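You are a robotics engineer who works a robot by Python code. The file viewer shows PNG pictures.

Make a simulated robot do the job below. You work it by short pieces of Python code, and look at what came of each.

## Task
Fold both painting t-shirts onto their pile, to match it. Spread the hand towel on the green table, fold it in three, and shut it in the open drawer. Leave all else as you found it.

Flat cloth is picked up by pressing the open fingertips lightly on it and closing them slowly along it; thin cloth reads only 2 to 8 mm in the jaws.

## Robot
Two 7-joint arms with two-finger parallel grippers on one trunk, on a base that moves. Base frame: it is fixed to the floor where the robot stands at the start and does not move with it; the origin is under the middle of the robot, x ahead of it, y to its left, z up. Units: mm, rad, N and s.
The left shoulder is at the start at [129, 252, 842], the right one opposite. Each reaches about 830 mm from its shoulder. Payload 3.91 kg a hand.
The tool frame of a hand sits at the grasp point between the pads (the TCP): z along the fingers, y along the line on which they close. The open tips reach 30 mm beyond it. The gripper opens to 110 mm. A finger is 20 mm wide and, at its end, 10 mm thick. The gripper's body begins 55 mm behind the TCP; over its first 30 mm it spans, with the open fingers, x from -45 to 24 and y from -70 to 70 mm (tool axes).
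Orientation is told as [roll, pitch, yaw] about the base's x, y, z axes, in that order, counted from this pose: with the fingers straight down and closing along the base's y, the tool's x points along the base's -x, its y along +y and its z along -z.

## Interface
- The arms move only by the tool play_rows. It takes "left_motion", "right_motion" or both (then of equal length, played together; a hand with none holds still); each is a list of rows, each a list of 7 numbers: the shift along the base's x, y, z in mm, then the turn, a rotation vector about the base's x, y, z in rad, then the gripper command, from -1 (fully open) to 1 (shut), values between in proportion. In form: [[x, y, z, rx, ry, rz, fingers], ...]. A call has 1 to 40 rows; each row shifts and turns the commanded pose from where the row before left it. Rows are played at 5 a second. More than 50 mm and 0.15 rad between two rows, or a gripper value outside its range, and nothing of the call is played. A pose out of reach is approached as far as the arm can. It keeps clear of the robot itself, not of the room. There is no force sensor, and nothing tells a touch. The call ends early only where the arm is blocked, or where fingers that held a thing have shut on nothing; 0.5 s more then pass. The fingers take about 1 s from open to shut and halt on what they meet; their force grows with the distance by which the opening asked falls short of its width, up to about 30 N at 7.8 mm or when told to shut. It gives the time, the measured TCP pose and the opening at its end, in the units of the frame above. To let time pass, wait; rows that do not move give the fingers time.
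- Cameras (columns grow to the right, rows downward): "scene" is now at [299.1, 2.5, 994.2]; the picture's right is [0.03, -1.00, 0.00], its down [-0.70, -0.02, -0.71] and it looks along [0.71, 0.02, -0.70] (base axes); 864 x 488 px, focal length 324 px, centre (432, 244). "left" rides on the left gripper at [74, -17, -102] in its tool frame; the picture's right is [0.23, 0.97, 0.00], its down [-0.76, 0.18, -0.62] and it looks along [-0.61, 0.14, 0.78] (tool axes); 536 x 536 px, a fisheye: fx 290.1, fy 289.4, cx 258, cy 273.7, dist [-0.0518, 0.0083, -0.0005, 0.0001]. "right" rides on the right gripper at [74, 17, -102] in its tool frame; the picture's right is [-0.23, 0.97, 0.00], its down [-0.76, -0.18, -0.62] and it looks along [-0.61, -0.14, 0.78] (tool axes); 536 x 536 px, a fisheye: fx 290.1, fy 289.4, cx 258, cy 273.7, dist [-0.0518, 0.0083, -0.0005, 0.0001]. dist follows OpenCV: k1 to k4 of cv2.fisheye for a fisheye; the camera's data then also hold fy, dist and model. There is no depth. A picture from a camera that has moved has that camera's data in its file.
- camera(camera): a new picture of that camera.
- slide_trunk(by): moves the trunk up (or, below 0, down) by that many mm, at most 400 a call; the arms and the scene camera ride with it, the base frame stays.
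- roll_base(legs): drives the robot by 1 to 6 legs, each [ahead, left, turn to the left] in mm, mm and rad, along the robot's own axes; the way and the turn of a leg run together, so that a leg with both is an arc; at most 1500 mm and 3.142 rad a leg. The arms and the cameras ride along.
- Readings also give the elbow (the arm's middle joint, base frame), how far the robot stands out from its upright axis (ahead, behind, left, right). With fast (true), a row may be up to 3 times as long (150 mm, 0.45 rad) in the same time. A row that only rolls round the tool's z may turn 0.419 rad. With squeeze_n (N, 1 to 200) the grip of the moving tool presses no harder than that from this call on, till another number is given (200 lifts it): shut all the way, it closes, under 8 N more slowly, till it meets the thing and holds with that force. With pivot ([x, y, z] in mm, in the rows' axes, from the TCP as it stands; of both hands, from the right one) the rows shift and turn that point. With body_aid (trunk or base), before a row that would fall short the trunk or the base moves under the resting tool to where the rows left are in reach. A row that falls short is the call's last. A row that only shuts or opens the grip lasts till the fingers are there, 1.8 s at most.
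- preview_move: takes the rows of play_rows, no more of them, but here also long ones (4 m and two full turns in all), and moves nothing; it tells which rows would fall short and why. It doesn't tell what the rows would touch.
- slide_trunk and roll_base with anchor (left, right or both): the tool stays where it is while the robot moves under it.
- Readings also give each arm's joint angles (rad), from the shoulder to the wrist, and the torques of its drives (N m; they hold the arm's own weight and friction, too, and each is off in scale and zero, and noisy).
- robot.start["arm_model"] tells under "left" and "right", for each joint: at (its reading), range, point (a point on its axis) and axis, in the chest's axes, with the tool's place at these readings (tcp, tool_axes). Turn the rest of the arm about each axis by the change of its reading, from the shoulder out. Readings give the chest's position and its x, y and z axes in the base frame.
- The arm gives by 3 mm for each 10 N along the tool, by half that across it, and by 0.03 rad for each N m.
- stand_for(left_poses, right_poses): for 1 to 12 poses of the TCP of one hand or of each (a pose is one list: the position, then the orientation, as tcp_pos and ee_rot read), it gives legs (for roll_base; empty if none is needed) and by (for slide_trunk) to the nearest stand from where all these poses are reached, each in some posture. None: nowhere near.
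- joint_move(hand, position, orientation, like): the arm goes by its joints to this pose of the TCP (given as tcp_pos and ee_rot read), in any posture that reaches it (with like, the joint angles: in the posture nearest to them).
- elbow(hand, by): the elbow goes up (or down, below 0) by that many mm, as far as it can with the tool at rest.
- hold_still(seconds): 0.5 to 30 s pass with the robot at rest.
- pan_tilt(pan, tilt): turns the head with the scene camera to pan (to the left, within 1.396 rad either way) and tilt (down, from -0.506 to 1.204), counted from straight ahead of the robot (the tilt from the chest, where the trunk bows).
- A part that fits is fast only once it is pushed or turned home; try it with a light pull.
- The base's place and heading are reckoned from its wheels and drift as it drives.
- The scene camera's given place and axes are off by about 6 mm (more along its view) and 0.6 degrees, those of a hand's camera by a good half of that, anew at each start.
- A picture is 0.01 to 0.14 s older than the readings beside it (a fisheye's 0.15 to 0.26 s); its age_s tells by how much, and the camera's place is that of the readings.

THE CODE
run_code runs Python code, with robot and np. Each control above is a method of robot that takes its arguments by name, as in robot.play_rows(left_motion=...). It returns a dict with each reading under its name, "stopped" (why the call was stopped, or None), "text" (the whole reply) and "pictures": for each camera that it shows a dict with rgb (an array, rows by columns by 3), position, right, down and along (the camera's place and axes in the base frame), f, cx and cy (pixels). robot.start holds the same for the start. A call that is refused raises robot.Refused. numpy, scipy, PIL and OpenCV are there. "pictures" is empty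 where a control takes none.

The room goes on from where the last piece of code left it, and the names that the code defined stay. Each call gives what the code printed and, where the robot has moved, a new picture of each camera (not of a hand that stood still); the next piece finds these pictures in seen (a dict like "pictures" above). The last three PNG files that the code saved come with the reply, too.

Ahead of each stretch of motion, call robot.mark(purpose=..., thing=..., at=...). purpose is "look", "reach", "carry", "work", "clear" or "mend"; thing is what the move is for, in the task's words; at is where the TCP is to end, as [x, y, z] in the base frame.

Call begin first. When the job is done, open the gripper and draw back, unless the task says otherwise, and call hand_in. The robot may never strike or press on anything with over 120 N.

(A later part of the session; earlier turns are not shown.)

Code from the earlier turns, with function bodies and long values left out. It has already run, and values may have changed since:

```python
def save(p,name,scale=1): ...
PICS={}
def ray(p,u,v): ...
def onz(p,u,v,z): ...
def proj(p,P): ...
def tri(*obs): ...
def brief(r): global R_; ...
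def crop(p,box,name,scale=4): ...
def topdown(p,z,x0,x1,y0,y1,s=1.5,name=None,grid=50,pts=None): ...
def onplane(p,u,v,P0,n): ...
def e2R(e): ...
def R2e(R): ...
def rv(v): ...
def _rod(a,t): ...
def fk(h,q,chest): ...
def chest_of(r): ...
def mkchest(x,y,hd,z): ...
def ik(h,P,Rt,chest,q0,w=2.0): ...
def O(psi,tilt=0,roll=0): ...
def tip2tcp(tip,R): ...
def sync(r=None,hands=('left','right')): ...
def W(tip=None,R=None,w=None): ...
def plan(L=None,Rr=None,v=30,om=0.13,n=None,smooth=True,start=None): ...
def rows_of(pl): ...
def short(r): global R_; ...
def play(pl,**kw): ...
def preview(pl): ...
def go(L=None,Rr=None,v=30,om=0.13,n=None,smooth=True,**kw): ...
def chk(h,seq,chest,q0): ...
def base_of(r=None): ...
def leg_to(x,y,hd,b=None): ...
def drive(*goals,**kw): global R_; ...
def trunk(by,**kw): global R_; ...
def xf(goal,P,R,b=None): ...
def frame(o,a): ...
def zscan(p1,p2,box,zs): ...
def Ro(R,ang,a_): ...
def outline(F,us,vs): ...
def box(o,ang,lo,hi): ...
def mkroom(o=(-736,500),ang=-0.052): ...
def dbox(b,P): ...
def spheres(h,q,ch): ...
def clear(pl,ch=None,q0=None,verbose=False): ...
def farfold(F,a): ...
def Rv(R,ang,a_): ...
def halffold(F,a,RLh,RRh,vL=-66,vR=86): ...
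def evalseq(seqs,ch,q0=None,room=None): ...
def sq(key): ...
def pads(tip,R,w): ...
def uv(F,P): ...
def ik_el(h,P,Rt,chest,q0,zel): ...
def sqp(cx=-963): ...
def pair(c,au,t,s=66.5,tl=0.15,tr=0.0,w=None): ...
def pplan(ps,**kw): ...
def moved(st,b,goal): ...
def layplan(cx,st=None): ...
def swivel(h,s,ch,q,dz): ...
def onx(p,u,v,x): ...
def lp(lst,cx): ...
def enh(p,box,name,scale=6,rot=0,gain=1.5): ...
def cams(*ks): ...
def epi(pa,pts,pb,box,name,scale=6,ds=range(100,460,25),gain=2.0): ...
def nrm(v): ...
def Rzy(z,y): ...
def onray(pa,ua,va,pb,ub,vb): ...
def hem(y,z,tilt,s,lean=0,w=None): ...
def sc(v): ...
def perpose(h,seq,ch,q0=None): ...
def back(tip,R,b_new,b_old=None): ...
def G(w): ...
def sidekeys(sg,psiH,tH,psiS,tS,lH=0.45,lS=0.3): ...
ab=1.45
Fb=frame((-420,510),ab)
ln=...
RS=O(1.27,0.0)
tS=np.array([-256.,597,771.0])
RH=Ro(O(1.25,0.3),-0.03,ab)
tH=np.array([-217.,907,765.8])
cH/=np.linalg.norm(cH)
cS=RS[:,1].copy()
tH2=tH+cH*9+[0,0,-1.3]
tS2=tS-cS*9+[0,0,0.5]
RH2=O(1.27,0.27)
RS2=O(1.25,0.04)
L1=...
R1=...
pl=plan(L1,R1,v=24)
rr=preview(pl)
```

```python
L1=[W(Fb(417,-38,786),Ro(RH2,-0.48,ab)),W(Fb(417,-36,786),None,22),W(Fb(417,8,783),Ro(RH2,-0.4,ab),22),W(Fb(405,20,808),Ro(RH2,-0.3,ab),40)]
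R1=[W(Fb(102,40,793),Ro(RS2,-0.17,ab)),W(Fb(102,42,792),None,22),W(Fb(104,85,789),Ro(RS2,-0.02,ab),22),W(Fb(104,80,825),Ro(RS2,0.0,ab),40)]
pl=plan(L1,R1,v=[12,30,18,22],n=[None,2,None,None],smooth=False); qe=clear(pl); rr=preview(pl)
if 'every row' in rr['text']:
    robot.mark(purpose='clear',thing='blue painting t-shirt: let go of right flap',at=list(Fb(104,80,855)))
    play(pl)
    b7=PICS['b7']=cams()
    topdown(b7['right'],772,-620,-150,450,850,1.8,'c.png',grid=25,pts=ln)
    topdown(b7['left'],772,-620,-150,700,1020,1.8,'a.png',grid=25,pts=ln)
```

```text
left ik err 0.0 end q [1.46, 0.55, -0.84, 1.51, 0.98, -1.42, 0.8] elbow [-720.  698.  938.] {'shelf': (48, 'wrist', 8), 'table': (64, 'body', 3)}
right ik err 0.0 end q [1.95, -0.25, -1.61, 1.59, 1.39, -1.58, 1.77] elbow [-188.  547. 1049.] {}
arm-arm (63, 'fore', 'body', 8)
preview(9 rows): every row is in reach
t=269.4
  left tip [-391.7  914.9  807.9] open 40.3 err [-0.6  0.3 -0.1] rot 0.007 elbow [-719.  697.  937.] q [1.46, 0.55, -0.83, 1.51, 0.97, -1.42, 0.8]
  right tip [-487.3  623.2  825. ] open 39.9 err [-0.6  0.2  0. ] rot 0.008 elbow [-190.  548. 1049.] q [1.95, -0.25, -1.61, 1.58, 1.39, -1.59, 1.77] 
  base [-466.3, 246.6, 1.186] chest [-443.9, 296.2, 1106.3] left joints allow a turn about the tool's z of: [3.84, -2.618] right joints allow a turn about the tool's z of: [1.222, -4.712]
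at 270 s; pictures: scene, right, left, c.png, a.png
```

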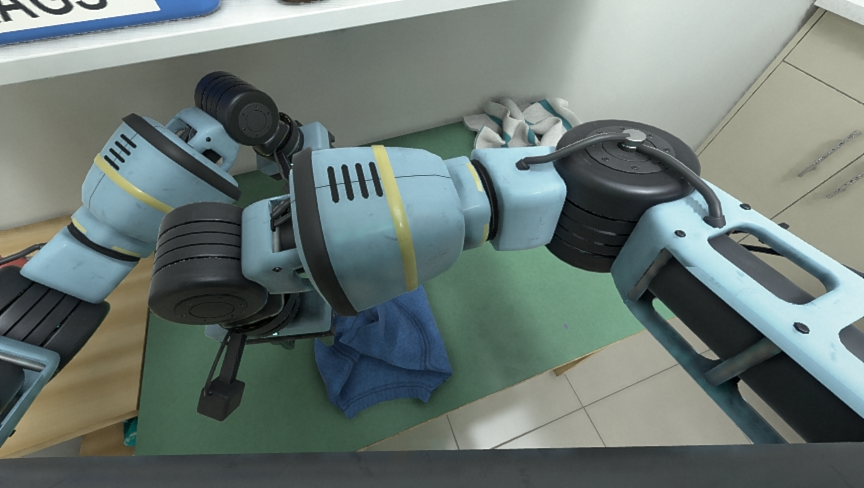

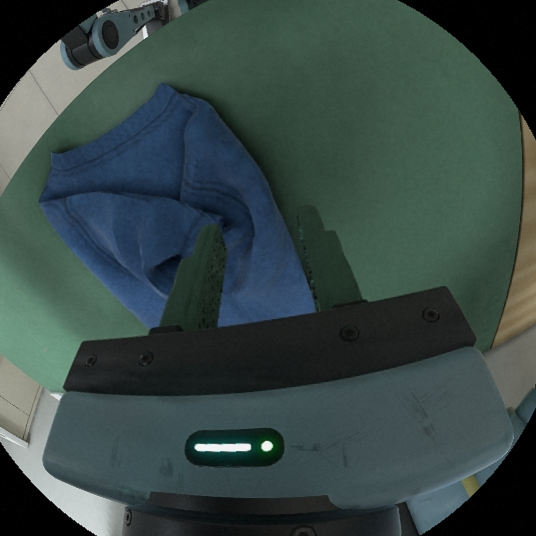

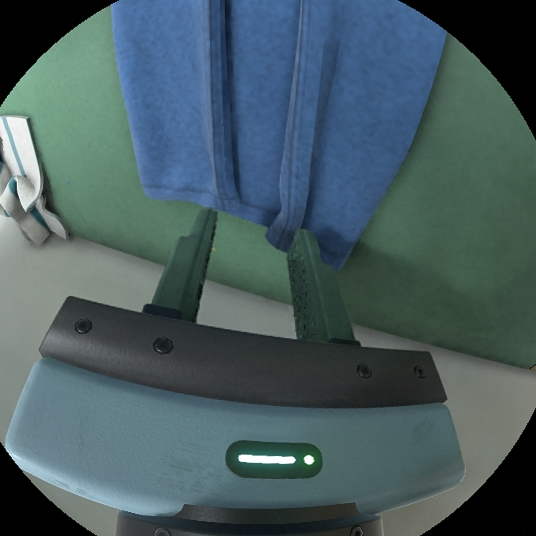

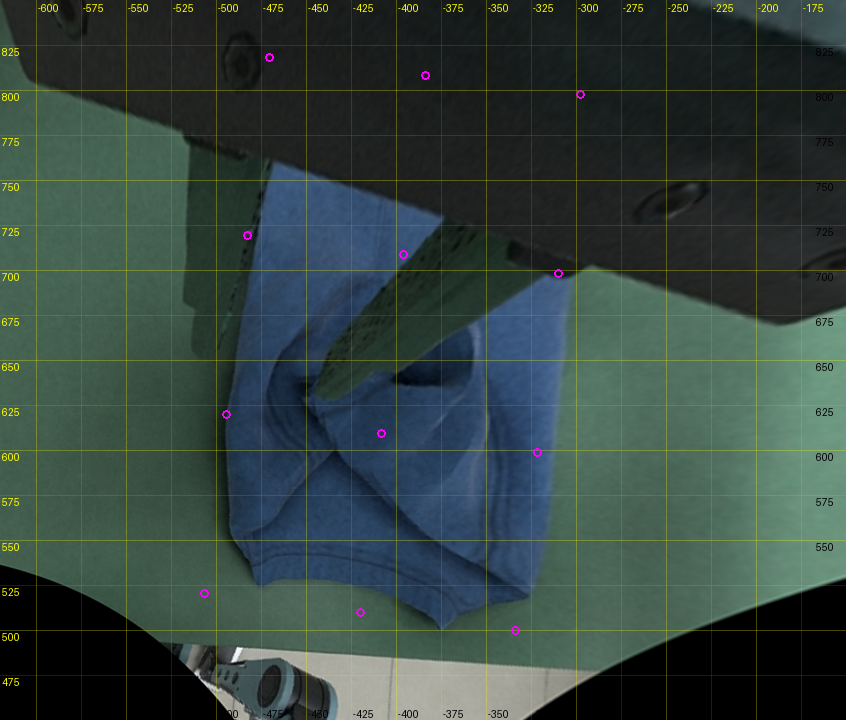

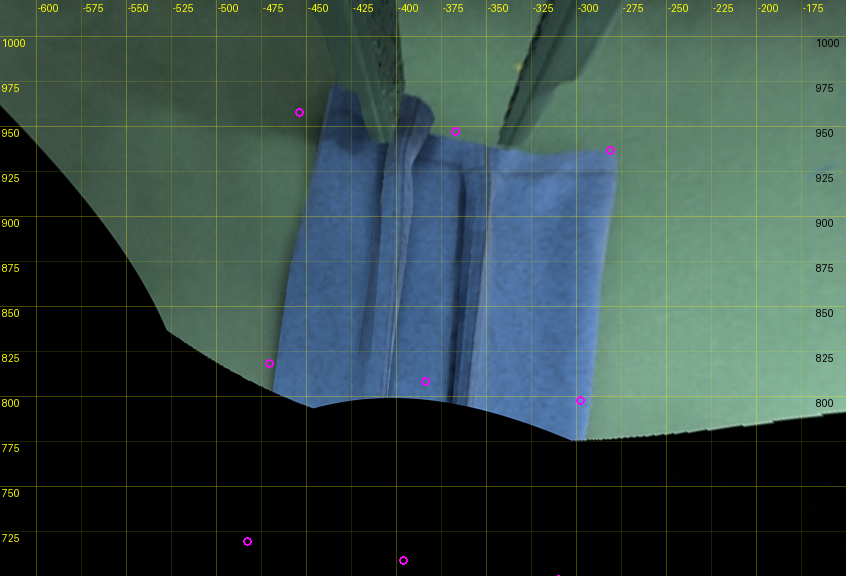

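```python
def hp(u,z,lean,vl=56,vr=-72,tl=0.2,tr=0.2,w=None,ul=0):
    # lean>0: body toward the robot (-u)
    return W(Fb(u+ul,vl,z),Rv(O(ab-np.pi/2,tl),-lean,ab),w),W(Fb(u,vr,z),Rv(O(ab+np.pi/2,tr),-lean,ab),w)
keys=[hp(425,765,0.1),hp(400,805,0.35),hp(330,870,0.6),hp(225,935,0.6),hp(130,870,0.45),hp(45,800,0.4),hp(-15,792,0.3)]
seqs={'left':[(k[0]['tip'],k[0]['R']) for k in keys],'right':[(k[1]['tip'],k[1]['R']) for k in keys]}
q0={'left':[1.7,0.2,-1.06,0.97,0.94,-1.45,-0.9],'right':[1.7,0.2,-1.06,0.97,0.94,-1.45,-0.9]}
print(R_['left_joint angles'],R_['right_joint angles'])
for B in [(-420,250,1.47),(-440,250,1.45),(-440,220,1.45),(-440,190,1.45)]:
  for cz in (1107,1180):
    ch=mkchest(*B,cz)
    e=evalseq(seqs,ch,q0=q0); print(B,cz,e[:4]); 
    print('   L',perpose('left',seqs['left'],ch,q0['left'])); print('   R',perpose('right',seqs['right'],ch,q0['right']))
```

```text
[1.459, 0.546, -0.833, 1.51, 0.969, -1.422, 0.803] [1.948, -0.251, -1.609, 1.583, 1.386, -1.587, 1.768]
(-420, 250, 1.47) 1107 (np.float64(77.4), np.float64(0.02), 28, 18)
   L [(0, 2, 0.48, 988), (0, 6, 0.6, 954), (0, 6, 0.49, 939), (0, 6, 0.17, 954), (0, 4, 0.02, 910), (49, 4, 0.02, 849), (77, 4, 0.02, 875)]
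   R [(0, 2, 0.44, 988), (0, 6, 0.59, 955), (0, 6, 0.45, 941), (0, 6, 0.11, 953), (0, 6, 0.02, 906), (24, 4, 0.02, 867), (48, 4, 0.02, 890)]
(-420, 250, 1.47) 1180 (np.float64(13.6), np.float64(0.02), 21, 80)
   L [(13, 4, 0.15, 1073), (0, 2, 0.63, 1005), (0, 6, 0.65, 977), (0, 4, 0.3, 980), (0, 4, 0.14, 945), (0, 4, 0.06, 916), (14, 4, 0.02, 898)]
   R [(14, 4, 0.15, 1073), (0, 2, 0.58, 1005), (0, 6, 0.61, 978), (0, 6, 0.27, 978), (0, 4, 0.18, 938), (0, 4, 0.12, 905), (0, 4, 0.05, 890)]
(-440, 250, 1.45) 1107 (np.float64(64.7), np.float64(0.02), 28, 15)
   L [(0, 2, 0.46, 989), (0, 6, 0.59, 955), (0, 6, 0.47, 940), (0, 6, 0.15, 953), (0, 4, 0.04, 908), (38, 4, 0.02, 856), (65, 4, 0.02, 881)]
   R [(0, 2, 0.44, 991), (0, 6, 0.59, 955), (0, 6, 0.47, 940), (0, 6, 0.14, 953), (0, 6, 0.05, 907), (33, 4, 0.02, 858), (59, 4, 0.02, 883)]
(-440, 250, 1.45) 1180 (np.float64(16.2), np.float64(0.02), 21, 84)
   L [(14, 4, 0.15, 1073), (0, 2, 0.61, 1006), (0, 6, 0.64, 978), (0, 6, 0.31, 980), (0, 4, 0.16, 943), (0, 4, 0.08, 911), (3, 4, 0.02, 897)]
   R [(16, 4, 0.15, 1073), (0, 2, 0.59, 1006), (0, 6, 0.63, 978), (0, 6, 0.3, 979), (0, 4, 0.17, 941), (0, 4, 0.1, 909), (0, 4, 0.02, 896)]
(-440, 220, 1.45) 1107 (np.float64(47.2), np.float64(0.02), 28, 42)
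   L [(6, 4, 0.15, 1037), (0, 2, 0.62, 964), (0, 6, 0.51, 941), (0, 6, 0.19, 952), (0, 6, 0.1, 908), (16, 4, 0.02, 858), (47, 4, 0.02, 859)]
   R [(10, 4, 0.15, 1037), (0, 2, 0.59, 966), (0, 6, 0.51, 942), (0, 6, 0.18, 952), (0, 6, 0.09, 907), (7, 4, 0.02, 862), (37, 4, 0.02, 861)]
(-440, 220, 1.45) 1180 (np.float64(47.0), np.float64(0.06), 23, 86)
   L [(44, 4, 0.15, 1074), (0, 2, 0.55, 1027), (0, 6, 0.7, 993), (0, 6, 0.39, 996), (0, 4, 0.24, 959), (0, 4, 0.14, 925), (0, 4, 0.06, 912)]
   R [(47, 4, 0.15, 1074), (0, 2, 0.51, 1028), (0, 6, 0.69, 991), (0, 6, 0.37, 993), (0, 4, 0.26, 955), (0, 4, 0.17, 920), (0, 4, 0.08, 906)]
(-440, 190, 1.45) 1107 (np.float64(40.7), np.float64(0.02), 28, 68)
   L [(36, 4, 0.15, 1037), (0, 2, 0.56, 986), (0, 6, 0.59, 957), (0, 6, 0.29, 968), (0, 6, 0.2, 927), (0, 4, 0.04, 883), (26, 4, 0.02, 855)]
   R [(41, 4, 0.15, 1037), (0, 2, 0.51, 991), (0, 6, 0.59, 960), (0, 6, 0.28, 971), (0, 6, 0.19, 928), (0, 4, 0.08, 882), (12, 4, 0.02, 862)]
(-440, 190, 1.45) 1180 (np.float64(78.1), np.float64(0.12), 24, 86)
   L [(73, 4, 0.15, 1075), (0, 2, 0.43, 1054), (0, 6, 0.77, 1004), (0, 6, 0.46, 1007), (0, 4, 0.33, 971), (0, 4, 0.21, 936), (0, 4, 0.12, 924)]
   R [(78, 4, 0.15, 1075), (0, 2, 0.37, 1061), (0, 2, 0.72, 1007), (0, 6, 0.44, 1008), (0, 4, 0.36, 970), (0, 4, 0.25, 932), (0, 4, 0.15, 919)]
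at 270 s; pictures: none, as the robot has not moved
```

```python
keys=[hp(425,765,0.1,tl=.15,tr=.15),hp(400,800,0.3),hp(330,865,0.55),hp(225,925,0.55),hp(130,870,0.4),hp(45,802,0.3),hp(-12,793,0.15)]
seqs={'left':[(k[0]['tip'],k[0]['R']) for k in keys],'right':[(k[1]['tip'],k[1]['R']) for k in keys]}
for B in [(-440,250,1.45),(-440,258,1.45)]:
  for cz in (1135,1150,1165):
    ch=mkchest(*B,cz)
    e=evalseq(seqs,ch,q0=q0); print(B,cz,e[:4]); 
    print('   L',perpose('left',seqs['left'],ch,q0['left'])); print('   R',perpose('right',seqs['right'],ch,q0['right']))
```

```text
(-440, 250, 1.45) 1135 (np.float64(24.9), np.float64(0.02), 22, 65)
   L [(0, 2, 0.36, 1024), (0, 2, 0.64, 978), (0, 6, 0.53, 958), (0, 6, 0.22, 963), (0, 4, 0.11, 925), (7, 4, 0.02, 882), (25, 4, 0.02, 857)]
   R [(0, 2, 0.33, 1028), (0, 2, 0.62, 978), (0, 6, 0.52, 957), (0, 6, 0.21, 962), (0, 4, 0.12, 923), (2, 4, 0.02, 883), (20, 4, 0.02, 863)]
(-440, 250, 1.45) 1150 (np.float64(13.2), np.float64(0.02), 22, 75)
   L [(0, 4, 0.19, 1055), (0, 2, 0.62, 987), (0, 6, 0.55, 963), (0, 6, 0.24, 966), (0, 4, 0.13, 929), (0, 4, 0.03, 893), (13, 4, 0.02, 873)]
   R [(2, 4, 0.15, 1059), (0, 2, 0.6, 988), (0, 6, 0.55, 963), (0, 6, 0.24, 965), (0, 4, 0.14, 927), (0, 4, 0.05, 890), (9, 4, 0.02, 874)]
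(-440, 250, 1.45) 1165 (np.float64(9.7), np.float64(0.02), 22, 77)
   L [(8, 4, 0.15, 1066), (0, 2, 0.6, 999), (0, 6, 0.59, 973), (0, 6, 0.28, 975), (0, 4, 0.15, 939), (0, 4, 0.07, 905), (1, 4, 0.02, 892)]
   R [(10, 4, 0.15, 1066), (0, 2, 0.59, 1000), (0, 6, 0.58, 973), (0, 6, 0.27, 974), (0, 4, 0.17, 937), (0, 4, 0.08, 903), (0, 4, 0.03, 890)]
(-440, 258, 1.45) 1135 (np.float64(29.9), np.float64(0.02), 22, 58)
   L [(0, 2, 0.41, 1014), (0, 6, 0.63, 976), (0, 6, 0.52, 958), (0, 6, 0.21, 964), (0, 4, 0.08, 924), (12, 4, 0.02, 880), (30, 4, 0.02, 853)]
   R [(0, 2, 0.39, 1015), (0, 6, 0.63, 976), (0, 6, 0.51, 957), (0, 6, 0.2, 963), (0, 4, 0.09, 923), (9, 4, 0.02, 883), (26, 4, 0.02, 862)]
(-440, 258, 1.45) 1150 (np.float64(18.3), np.float64(0.02), 22, 70)
   L [(0, 2, 0.36, 1032), (0, 2, 0.64, 986), (0, 6, 0.55, 965), (0, 6, 0.24, 969), (0, 4, 0.11, 931), (1, 4, 0.02, 894), (18, 4, 0.02, 872)]
   R [(0, 2, 0.34, 1034), (0, 2, 0.63, 986), (0, 6, 0.54, 965), (0, 6, 0.23, 968), (0, 4, 0.12, 930), (0, 4, 0.03, 893), (15, 4, 0.02, 875)]
(-440, 258, 1.45) 1165 (np.float64(5.6), np.float64(0.02), 22, 75)
   L [(0, 4, 0.17, 1064), (0, 2, 0.62, 995), (0, 6, 0.57, 970), (0, 6, 0.26, 972), (0, 4, 0.13, 935), (0, 4, 0.05, 902), (6, 4, 0.02, 887)]
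   R [(2, 4, 0.15, 1066), (0, 2, 0.61, 995), (0, 6, 0.57, 970), (0, 6, 0.26, 971), (0, 4, 0.14, 934), (0, 4, 0.06, 900), (2, 4, 0.02, 887)]
at 270 s; pictures: none, as the robot has not moved
```

```python
a_,b_=hp(405,806,0.18,w=48)
L1=[W((-405,912,807),Ro(O(0.8,0.24),-0.15,ab),44),W((-420,914,806),O(0.3,0.22),46),a_]
R1=[W((-410,665,826),O(1.65,0.1),42),W((-335,735,820),O(2.1,0.2),44),W(Fb(330,-78,806),Rv(O(2.65,0.25),-0.2,ab),46)]
pl=plan(L1,R1,v=40,om=0.14); qe=clear(pl); rr=preview(pl)
if 'every row' in rr['text']:
    robot.mark(purpose='reach',thing='blue painting t-shirt: hem corners',at=list(Fb(425,-72,796)))
    play(pl)
    drive((-440,252,1.45),anchor='both')
    b8=PICS['b8']=cams()
    topdown(b8['scene'],775,-620,-150,450,1020,1.6,'b.png',grid=25,pts=ln)
    topdown(b8['left'],772,-560,-200,800,1020,2.4,'a.png',grid=25,pts=ln)
```

```text
left ik err 0.0 end q [1.62, 0.61, -1.05, 1.43, 1.13, -1.47, -0.64] elbow [-729.  715.  979.] {'shelf': (34, 'wrist', 7), 'wall': (66, 'body', 7)}
right ik err 0.0 end q [1.95, 0.12, -1.62, 1.26, 1.37, -1.1, -0.32] elbow [ -71.  519. 1046.] {'shelf': (41, 'wrist', 10)}
arm-arm (71, 'fore', 'body', 0)
preview(13 rows): every row is in reach
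t=272.6
  left tip [-426.1  918.4  806.5] open 46.2 err [ 0.6 -0.5  0.5] rot 0.005 elbow [-730.  716.  982.] q [1.64, 0.62, -1.07, 1.44, 1.14, -1.46, -0.63]
  right tip [-302.9  828.   806.5] open 45.9 err [-0.2 -0.4  0.4] rot 0.007 elbow [ -70.  519. 1046.] q [1.95, 0.12, -1.61, 1.26, 1.36, -1.1, -0.31] 
  base [-466.3, 246.6, 1.186] chest [-443.6, 296.1, 1106.3] left joints allow a turn about the tool's z of: [2.443, -4.538] right joints allow a turn about the tool's z of: [3.84, -2.618]
t=275.8
  left tip [-430.8  918.9  806.2] open 46.2 err [-4.   0.1  0.2] rot 0.005 elbow [-696.  668.  990.] q [1.73, 0.24, -1.12, 1.11, 1.11, -1.44, -0.83]
  right tip [-307.2  828.6  806.5] open 45.9 err [-4.3  0.3  0.4] rot 0.013 elbow [ -16.  580. 1052.] q [1.95, 0.49, -1.63, 1.63, 1.25, -1.12, -0.02] 
  base [-437.0, 251.7, 1.458] chest [-432.2, 304.8, 1106.9]
at 276 s; pictures: scene, right, left, b.png, a.png
```

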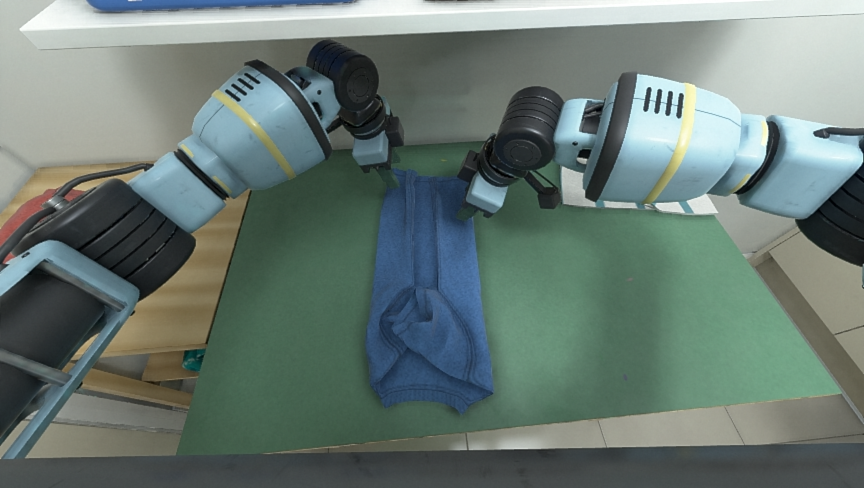

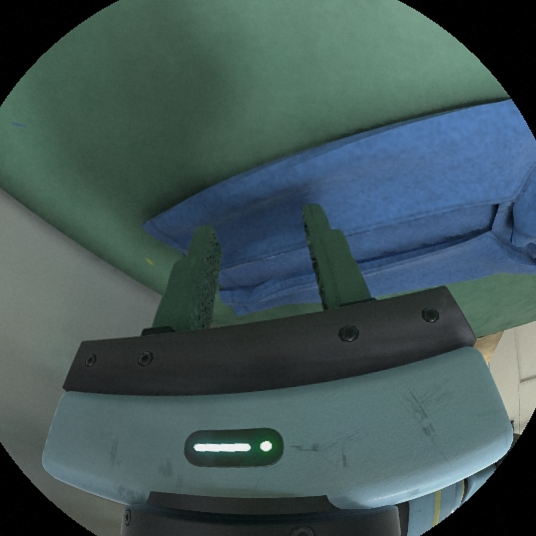

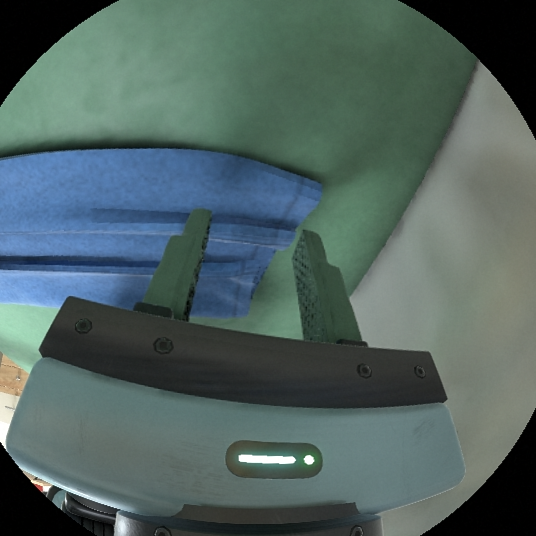

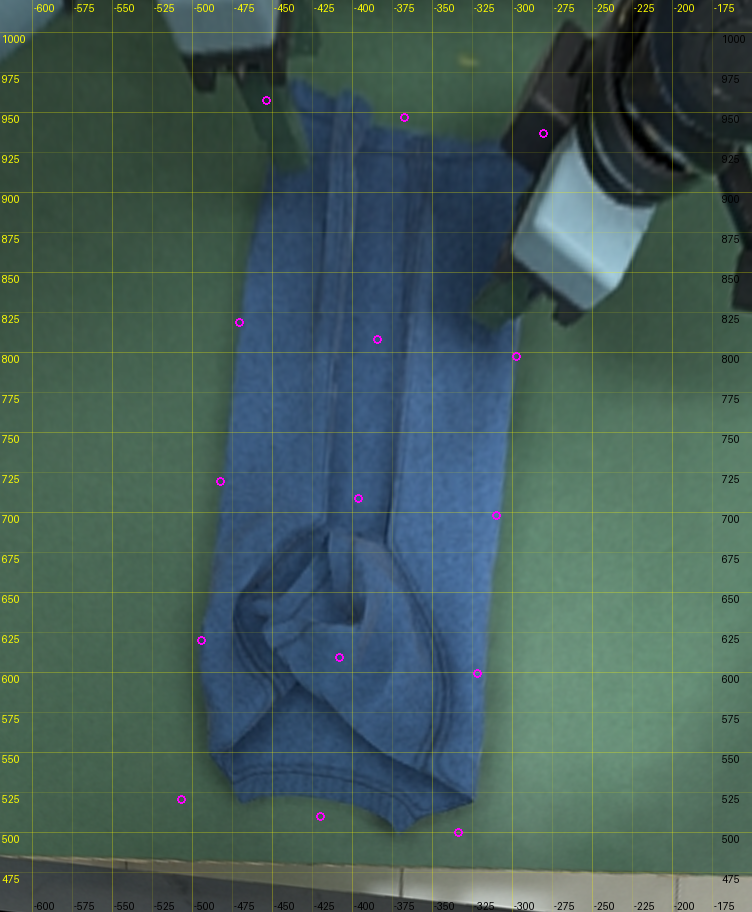

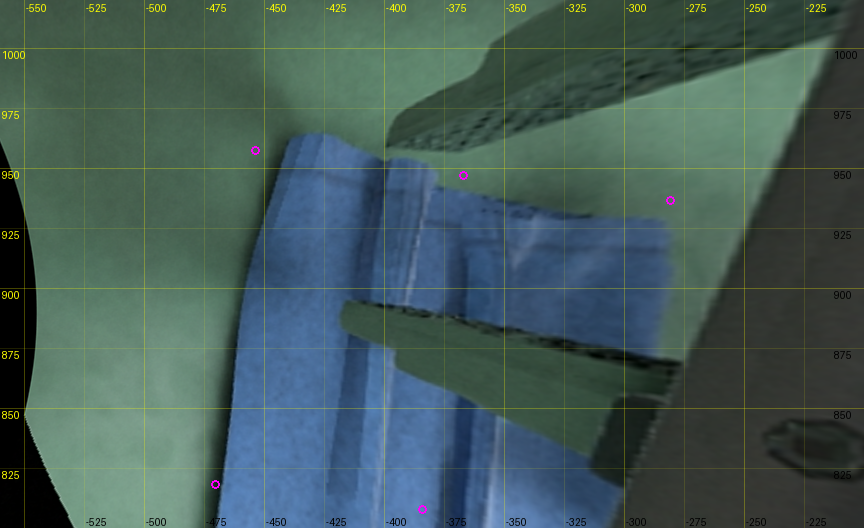

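```python
enh(b8['scene'],(360,270,500,420),'a.png',6,gain=1.5)
enh(b7['right'],(30,70,330,330),'b.png',3,gain=1.9)
topdown(b8['right'],772,-560,-200,600,1020,2.0,'c.png',grid=25,pts=ln)
```

```text
at 276 s; pictures: a.png, b.png, c.png
```

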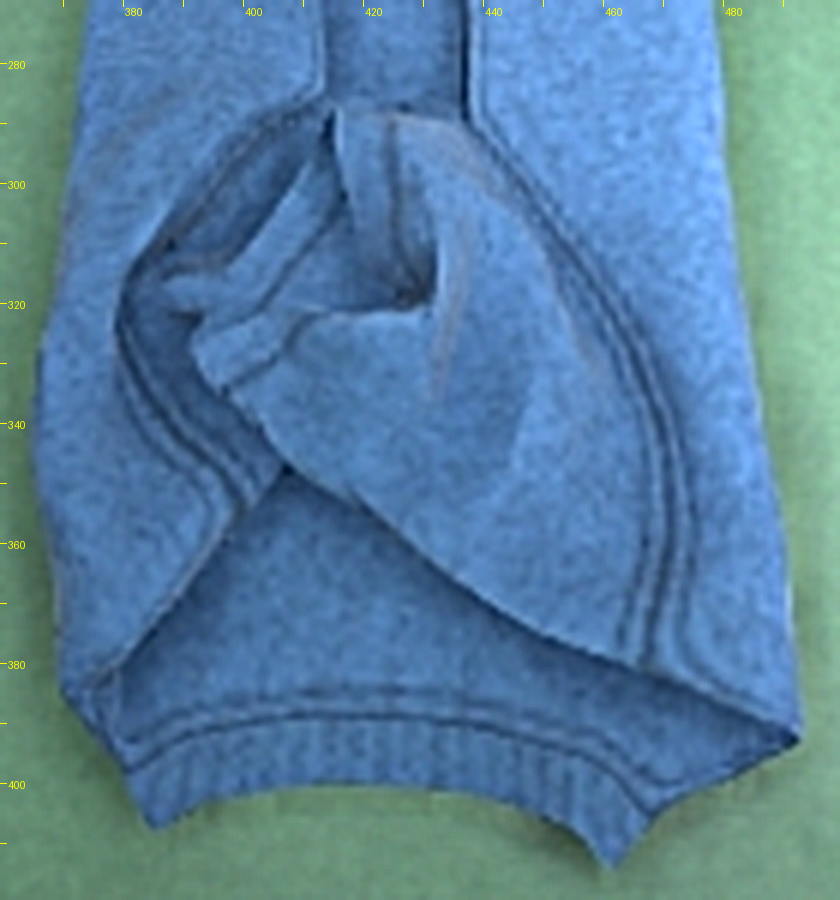

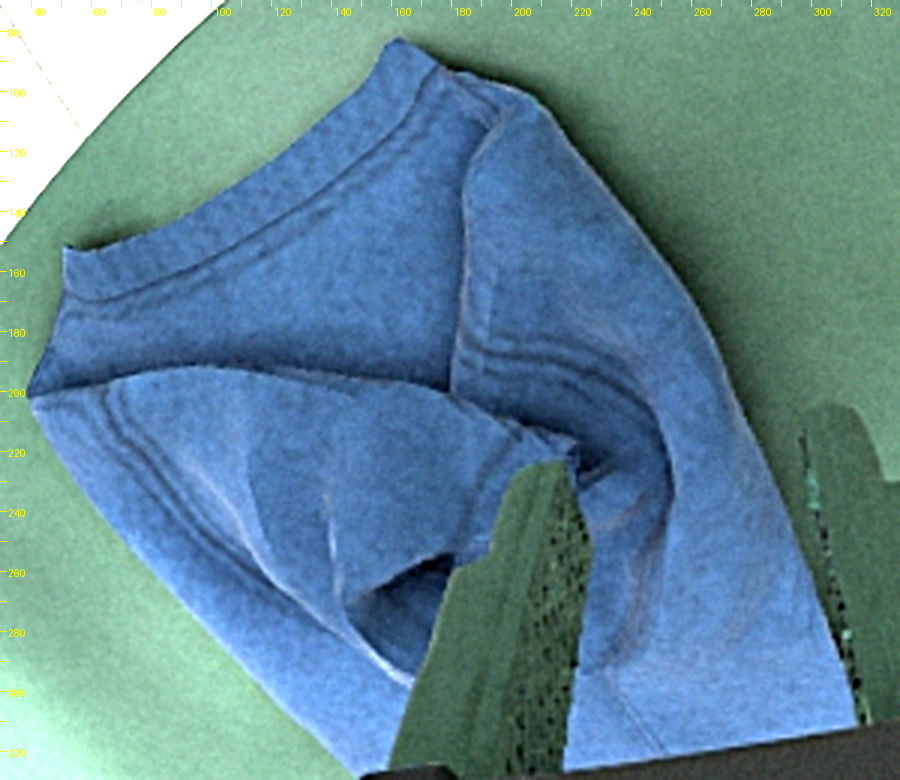

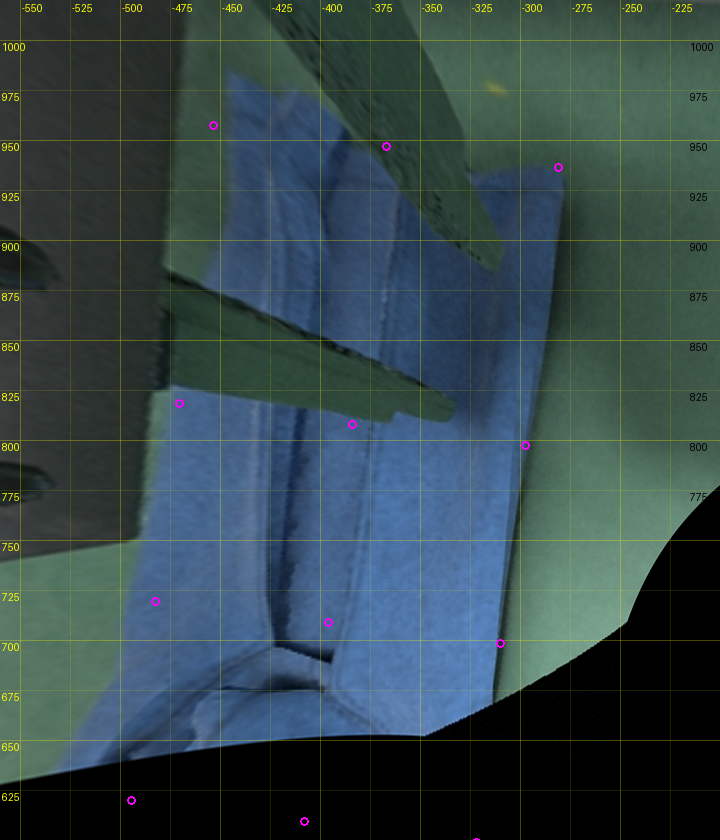

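```python
sync()
a0,b0_=hp(417,782,0.08,vl=54,vr=-70,tl=.2,tr=.2,w=46,ul=16)
a1,b1_=hp(417,765,0.04,vl=54,vr=-70,tl=.18,tr=.18,w=46,ul=16)
am,bm=hp(395,802,0.14,vl=54,vr=-73,w=46,ul=25)
pl=plan([am,a0,a1],[bm,b0_,b1_],v=[28,16,9],om=0.12); qe=clear(pl); rr=preview(pl)
if 'every row' in rr['text']:
    robot.mark(purpose='reach',thing='blue painting t-shirt: hem corners',at=list(Fb(417,-70,795)))
    play(pl)
```

```text
left ik err 0.1 end q [1.83, -0.08, -1.11, 0.35, 1.18, -1.38, -1.2] elbow [-589.  665. 1024.] {'shelf': (32, 'fore', 3), 'wall': (29, 'body', 7)}
right ik err 0.0 end q [1.9, 0.06, -1.56, 0.64, 1.59, -1.28, -1.01] elbow [-151.  619. 1033.] {'shelf': (15, 'fore', 3), 'wall': (56, 'body', 7)}
arm-arm (78, 'body', 'body', 7)
preview(8 rows): every row is in reach
t=277.7
  left tip [-421.1  945.4  767.2] open 46.2 err [ 0.2 -1.   2.2] rot 0.007 elbow [-595.  666. 1021.] q [1.82, -0.06, -1.1, 0.4, 1.18, -1.39, -1.18]
  right tip [-300.   915.   768.6] open 45.9 err [ 0.3 -0.3  3.6] rot 0.008 elbow [-152.  619. 1033.] q [1.9, 0.06, -1.55, 0.63, 1.58, -1.3, -1.02] 
  base [-437.0, 251.6, 1.458] chest [-432.4, 304.0, 1107.2] left joints allow a turn about the tool's z of: [1.745, -4.363] right joints allow a turn about the tool's z of: [4.014, -1.92]
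at 278 s; pictures: scene, right, left
```

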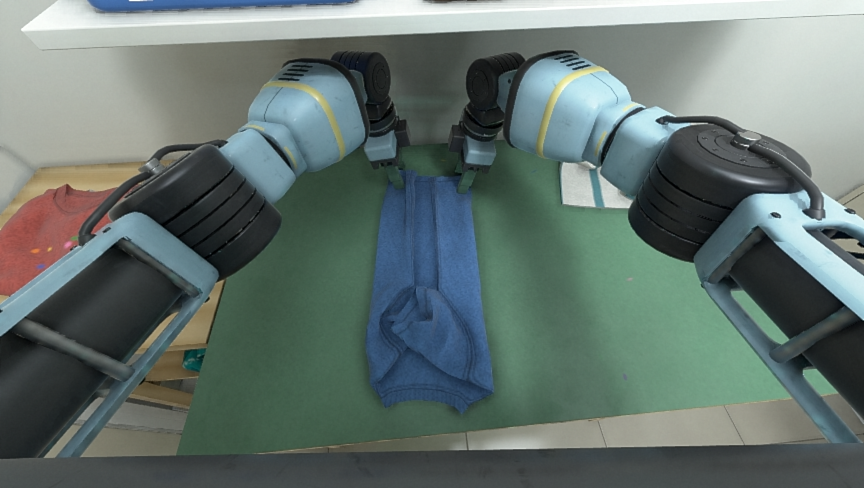

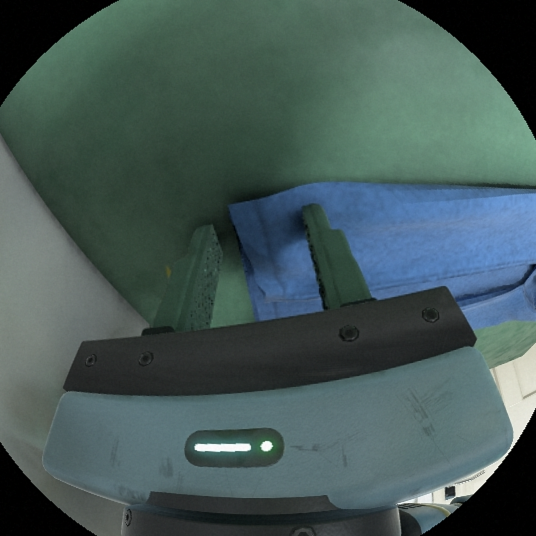

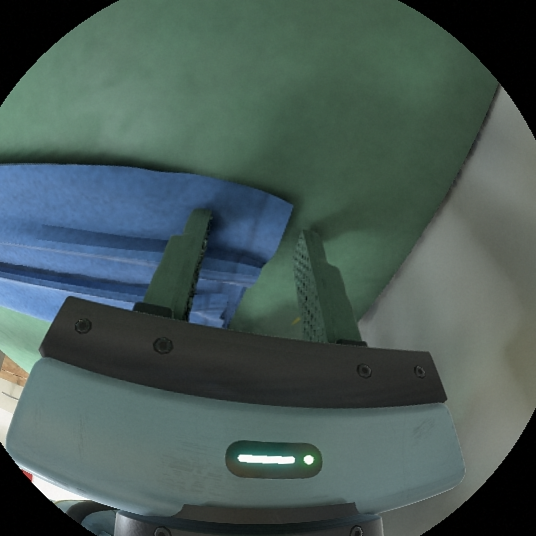

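```python
c1=hp(417-9,765.2,0.04,vl=54,vr=-70,tl=.18,tr=.18,w=14,ul=16)
c2=hp(417-13,765.5,0.04,vl=54,vr=-70,tl=.18,tr=.18,w=0,ul=16)
robot.mark(purpose='reach',thing='blue painting t-shirt: pinch hem corners',at=list(Fb(404,-70,795)))
r=go([c1[0],c2[0],W()],[c1[1],c2[1],W()],n=[5,1,1],smooth=False)
```

```text
t=279.3
  left tip [-422.7  933.6  766.9] open 5.0 err [0.4 0.2 1.4] rot 0.003 elbow [-624.  668. 1004.] q [1.77, 0.02, -1.11, 0.61, 1.16, -1.43, -1.07]
  right tip [-302.3  903.6  768.7] open 4.6 err [-0.4  0.8  3.2] rot 0.007 elbow [-128.  616. 1032.] q [1.9, 0.13, -1.55, 0.8, 1.56, -1.28, -0.92] 
  base [-437.0, 251.8, 1.458] chest [-432.2, 304.7, 1106.8] left joints allow a turn about the tool's z of: [1.92, -4.189] right joints allow a turn about the tool's z of: [3.84, -2.094]
at 279 s; pictures: scene, right, left
```

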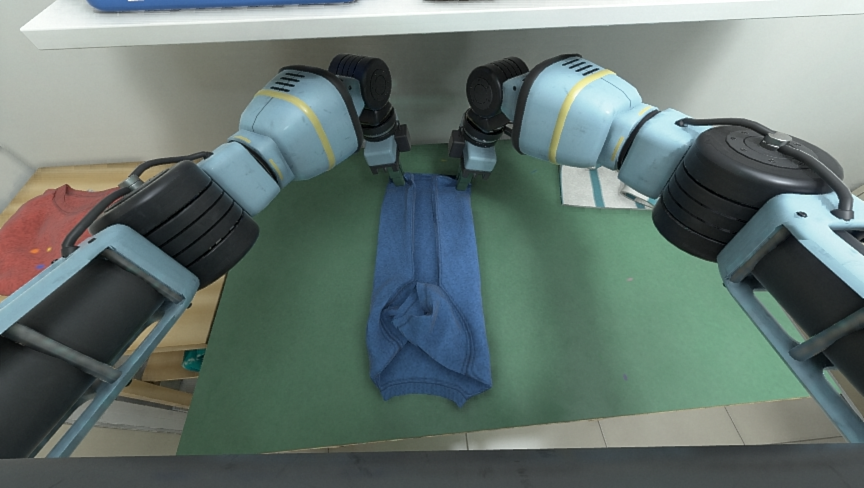

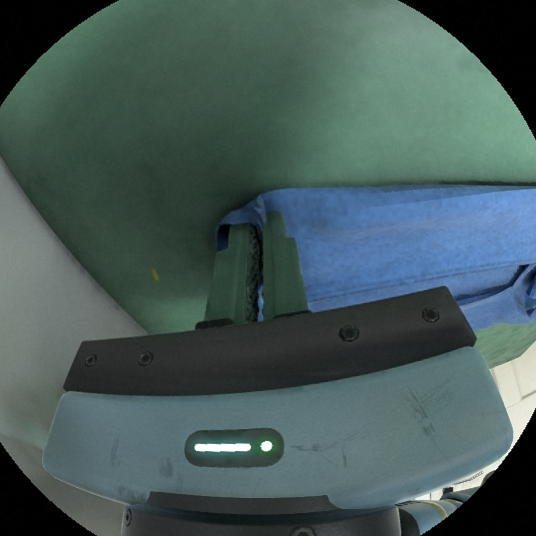

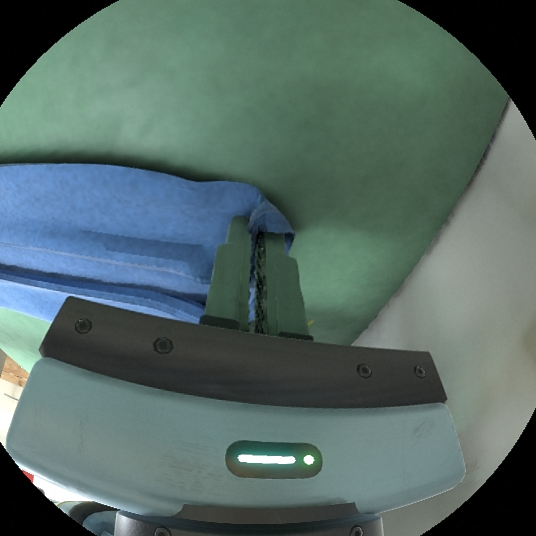

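```python
kw=dict(vl=54,vr=-70,tl=.18,tr=.18)
ps=[hp(392,790,0.2,ul=15,**kw),hp(335,828,0.45,ul=10,**kw),hp(245,842,0.5,ul=2,**kw)]
pl=pplan(ps,v=30); qe=clear(pl); rr=preview(pl)
if 'every row' in rr['text']:
    robot.mark(purpose='work',thing='blue painting t-shirt: fold in half',at=list(Fb(60,-70,830)))
    play(pl)
    trunk(104)
    ps=[hp(175,900,0.48,ul=-4,**kw),hp(112,842,0.42,ul=-9,**kw),hp(74,803,0.38,ul=-12,**kw)]
    pl=pplan(ps,v=28); qe=clear(pl); rr=preview(pl)
    if 'every row' in rr['text']:
        play(pl)
        b9=PICS['b9']=cams()
        topdown(b9['scene'],780,-620,-150,450,850,1.8,'b.png',grid=25,pts=ln)
```

```text
left ik err 0.0 end q [1.54, 0.52, -1.17, 2.11, 0.74, -1.61, -0.27] elbow [-790.  629.  947.] {'shelf': (33, 'wrist', 4), 'wall': (56, 'body', 0)}
right ik err 0.0 end q [1.97, 0.56, -1.65, 2.11, 0.9, -1.33, 0.03] elbow [   5.  568. 1058.] {'shelf': (22, 'fore', 2)}
arm-arm (77, 'body', 'body', 7)
preview(9 rows): every row is in reach
t=281.6
  left tip [-444.7  761.2  841.2] open 4.6 err [-0.8 -0.6 -0.8] rot 0.003 elbow [-794.  632.  954.] q [1.57, 0.53, -1.21, 2.12, 0.75, -1.59, -0.24]
  right tip [-320.1  744.2  841.9] open 4.6 err [ 1.  -0.6 -0.1] rot 0.004 elbow [   5.  570. 1079.] q [2.05, 0.56, -1.74, 2.11, 0.93, -1.26, 0.07] 
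  base [-437.0, 251.7, 1.458] chest [-432.2, 305.0, 1106.3] left joints allow a turn about the tool's z of: [3.665, -4.014] right joints allow a turn about the tool's z of: [4.189, -3.665]
t=283.5
  left tip [-444.   761.3  945. ] open 4.6 err [0. 0. 0.] rot 0.000 elbow [-782.  594. 1045.] q [1.28, 0.48, -1.1, 1.99, 0.7, -1.58, -0.39]
  right tip [-320.6  744.8  944.6] open 4.6 err [0. 0. 0.] rot 0.000 elbow [  -9.  524. 1100.] q [1.49, 0.53, -1.35, 1.99, 0.81, -1.44, -0.21] 
  base [-437.0, 251.7, 1.458] chest [-435.9, 271.9, 1216.0]
left ik err 0.0 end q [0.89, 0.58, -1.37, 2.28, 0.33, -1.55, -0.12] elbow [-821.  504.  967.] {'shelf': (37, 'body', 0)}
right ik err 0.0 end q [1.16, 0.57, -1.61, 2.24, 0.43, -1.47, 0.08] elbow [  -5.  462. 1011.] {'shelf': (45, 'body', 0)}
arm-arm (77, 'body', 'body', 3)
preview(11 rows): every row is in reach
t=286.7
  left tip [-465.7  578.5  803.4] open 4.6 err [0.4 0.4 0.4] rot 0.003 elbow [-821.  502.  965.] q [0.89, 0.58, -1.36, 2.28, 0.33, -1.56, -0.13]
  right tip [-342.1  574.7  804.2] open 4.6 err [-0.4 -0.3  1.2] rot 0.001 elbow [  -5.  461. 1010.] q [1.15, 0.57, -1.6, 2.24, 0.43, -1.47, 0.07] 
  base [-437.0, 251.7, 1.458] chest [-436.0, 271.8, 1215.6] left joints allow a turn about the tool's z of: [4.014, -2.967] right joints allow a turn about the tool's z of: [3.665, -4.014]
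at 287 s; pictures: scene, right, left, b.png
```

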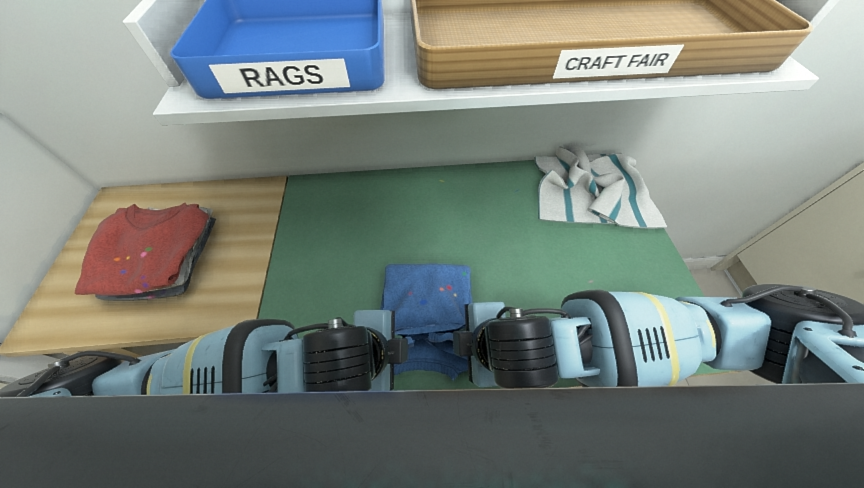

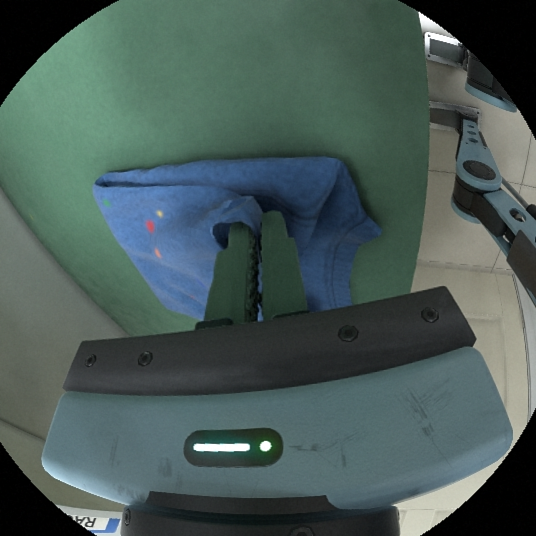

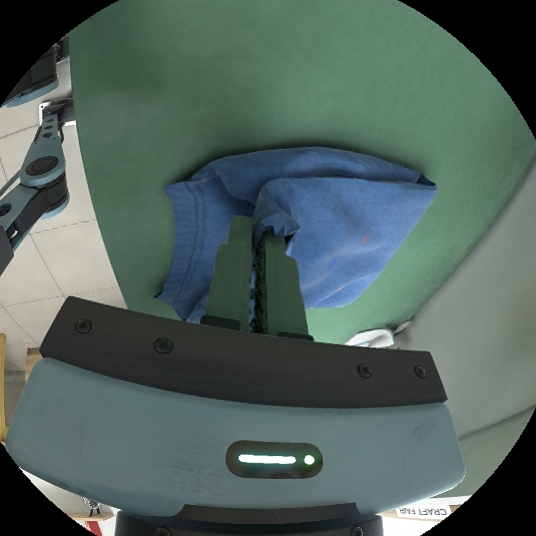

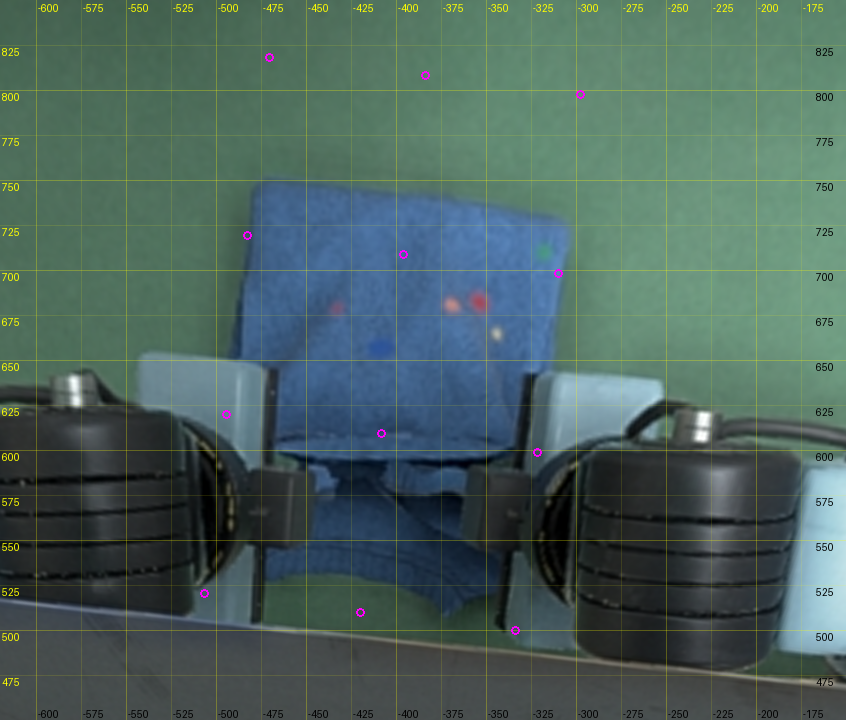

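```python
ps=[hp(50,798,0.36,ul=-10,**kw),hp(48,797,0.36,ul=-10,w=22,**kw),hp(-8,789,0.28,ul=-6,w=22,**kw),hp(-5,828,0.22,ul=-4,w=40,**kw)]
pl=pplan(ps,v=[12,30,18,22],n=[None,2,None,None],smooth=False); qe=clear(pl); rr=preview(pl)
if 'every row' in rr['text']:
    robot.mark(purpose='work',thing='blue painting t-shirt: lay hem down and smooth it',at=list(Fb(-10,-70,857)))
    play(pl)
    b9=PICS['b9']=cams()
    topdown(b9['scene'],783,-620,-150,450,850,1.8,'b.png',grid=25,pts=ln)
```

```text
left ik err 0.0 end q [0.84, 0.55, -1.34, 2.44, 0.45, -1.74, -0.05] elbow [-815.  492.  954.] {}
right ik err 0.0 end q [1.11, 0.55, -1.59, 2.42, 0.55, -1.64, 0.17] elbow [-12. 455. 998.] {}
arm-arm (77, 'body', 'body', 10)
preview(11 rows): every row is in reach
t=289.5
  left tip [-474.7  507.6  828.7] open 39.6 err [-0.1 -0.   0.7] rot 0.005 elbow [-816.  493.  955.] q [0.85, 0.56, -1.35, 2.44, 0.45, -1.74, -0.04]
  right tip [-351.3  495.9  829.2] open 39.9 err [-0.  -0.9  1.1] rot 0.007 elbow [-12. 455. 998.] q [1.1, 0.55, -1.59, 2.42, 0.54, -1.64, 0.17] 
  base [-437.0, 251.7, 1.458] chest [-436.1, 271.9, 1215.4] left joints allow a turn about the tool's z of: [4.189, -2.618] right joints allow a turn about the tool's z of: [3.491, -4.363]
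at 289 s; pictures: scene, right, left, b.png
```

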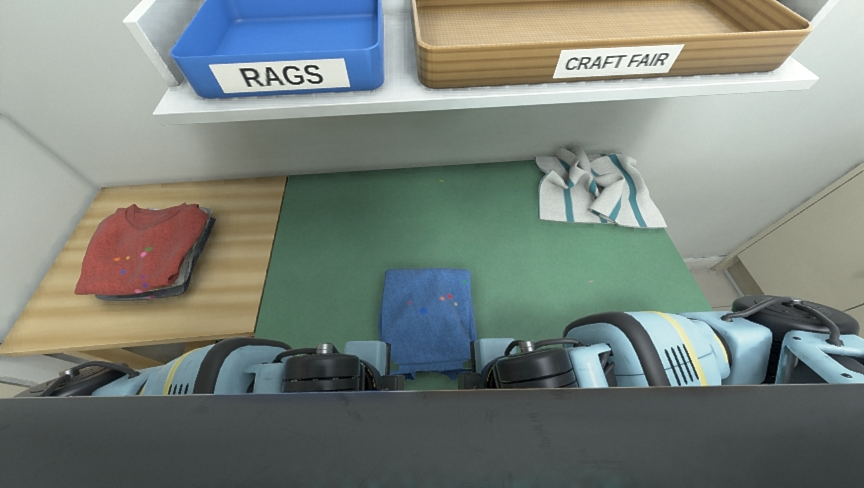

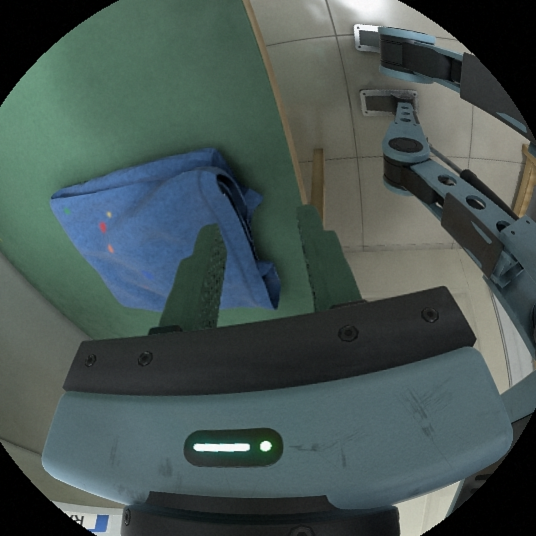

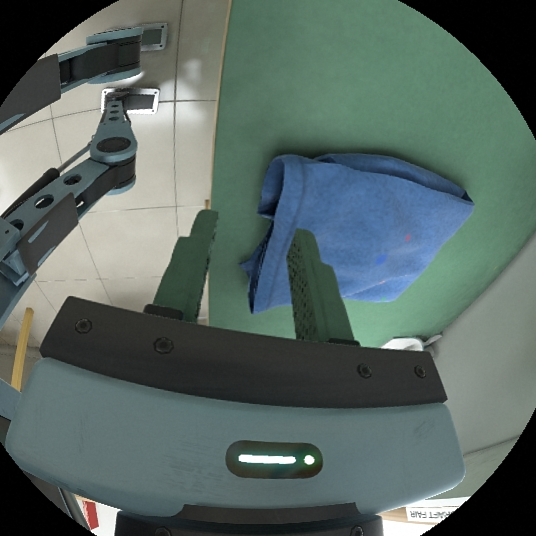

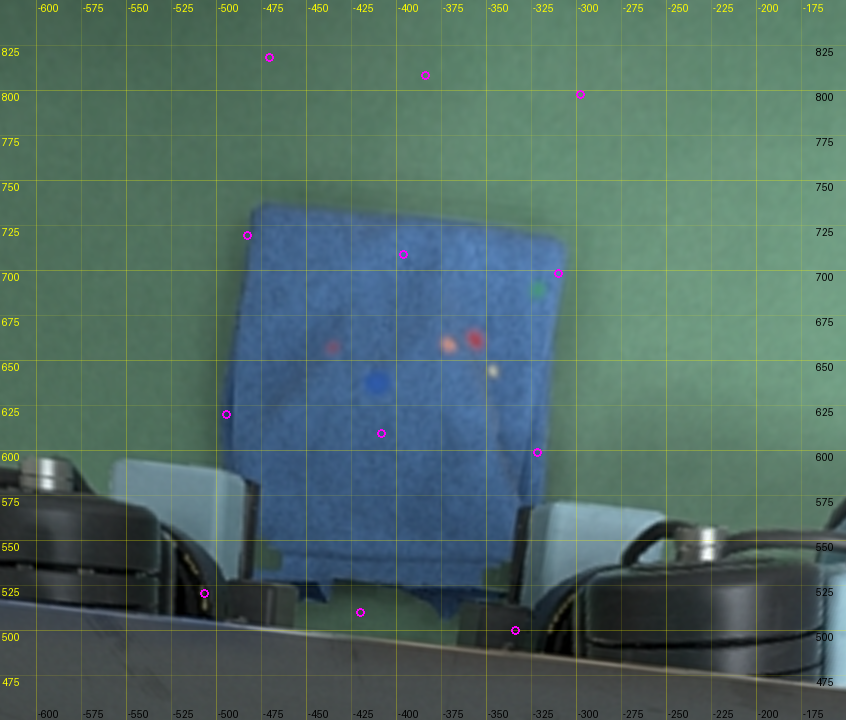

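```python
kw=dict(vl=64,vr=-67,tl=.15,tr=.12)
ps=[hp(100,835,0.1,w=46,**kw),hp(196,808,0.03,w=48,**kw),hp(204,785,0.0,w=48,**kw),hp(204,767,0.0,w=48,**kw)]
pl=pplan(ps,v=[40,35,14,9]); qe=clear(pl); rr=preview(pl)
if 'every row' in rr['text']:
    robot.mark(purpose='reach',thing='folded blue painting t-shirt: fold-edge corners',at=list(Fb(204,-67,797)))
    play(pl)
```

```text
left ik err 0.0 end q [1.09, 0.38, -1.12, 1.54, 0.93, -1.49, -0.6] elbow [-755.  563.  990.] {'shelf': (58, 'wrist', 5)}
right ik err 0.0 end q [1.27, 0.37, -1.38, 1.51, 1.05, -1.38, -0.47] elbow [ -62.  513. 1027.] {'shelf': (67, 'wrist', 5)}
arm-arm (74, 'body', 'body', 2)
preview(10 rows): every row is in reach
t=291.9
  left tip [-459.2  720.2  769.3] open 48.5 err [-0.3  0.   2.3] rot 0.004 elbow [-755.  563.  992.] q [1.09, 0.38, -1.12, 1.54, 0.93, -1.49, -0.6]
  right tip [-328.6  703.9  771.5] open 48.8 err [ 0.3 -0.5  4.5] rot 0.002 elbow [ -61.  514. 1031.] q [1.27, 0.37, -1.38, 1.51, 1.06, -1.38, -0.46] 
  base [-437.0, 251.7, 1.458] chest [-436.3, 270.7, 1216.2] left joints allow a turn about the tool's z of: [2.618, -4.189] right joints allow a turn about the tool's z of: [4.189, -2.618]
at 292 s; pictures: scene, right, left
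```

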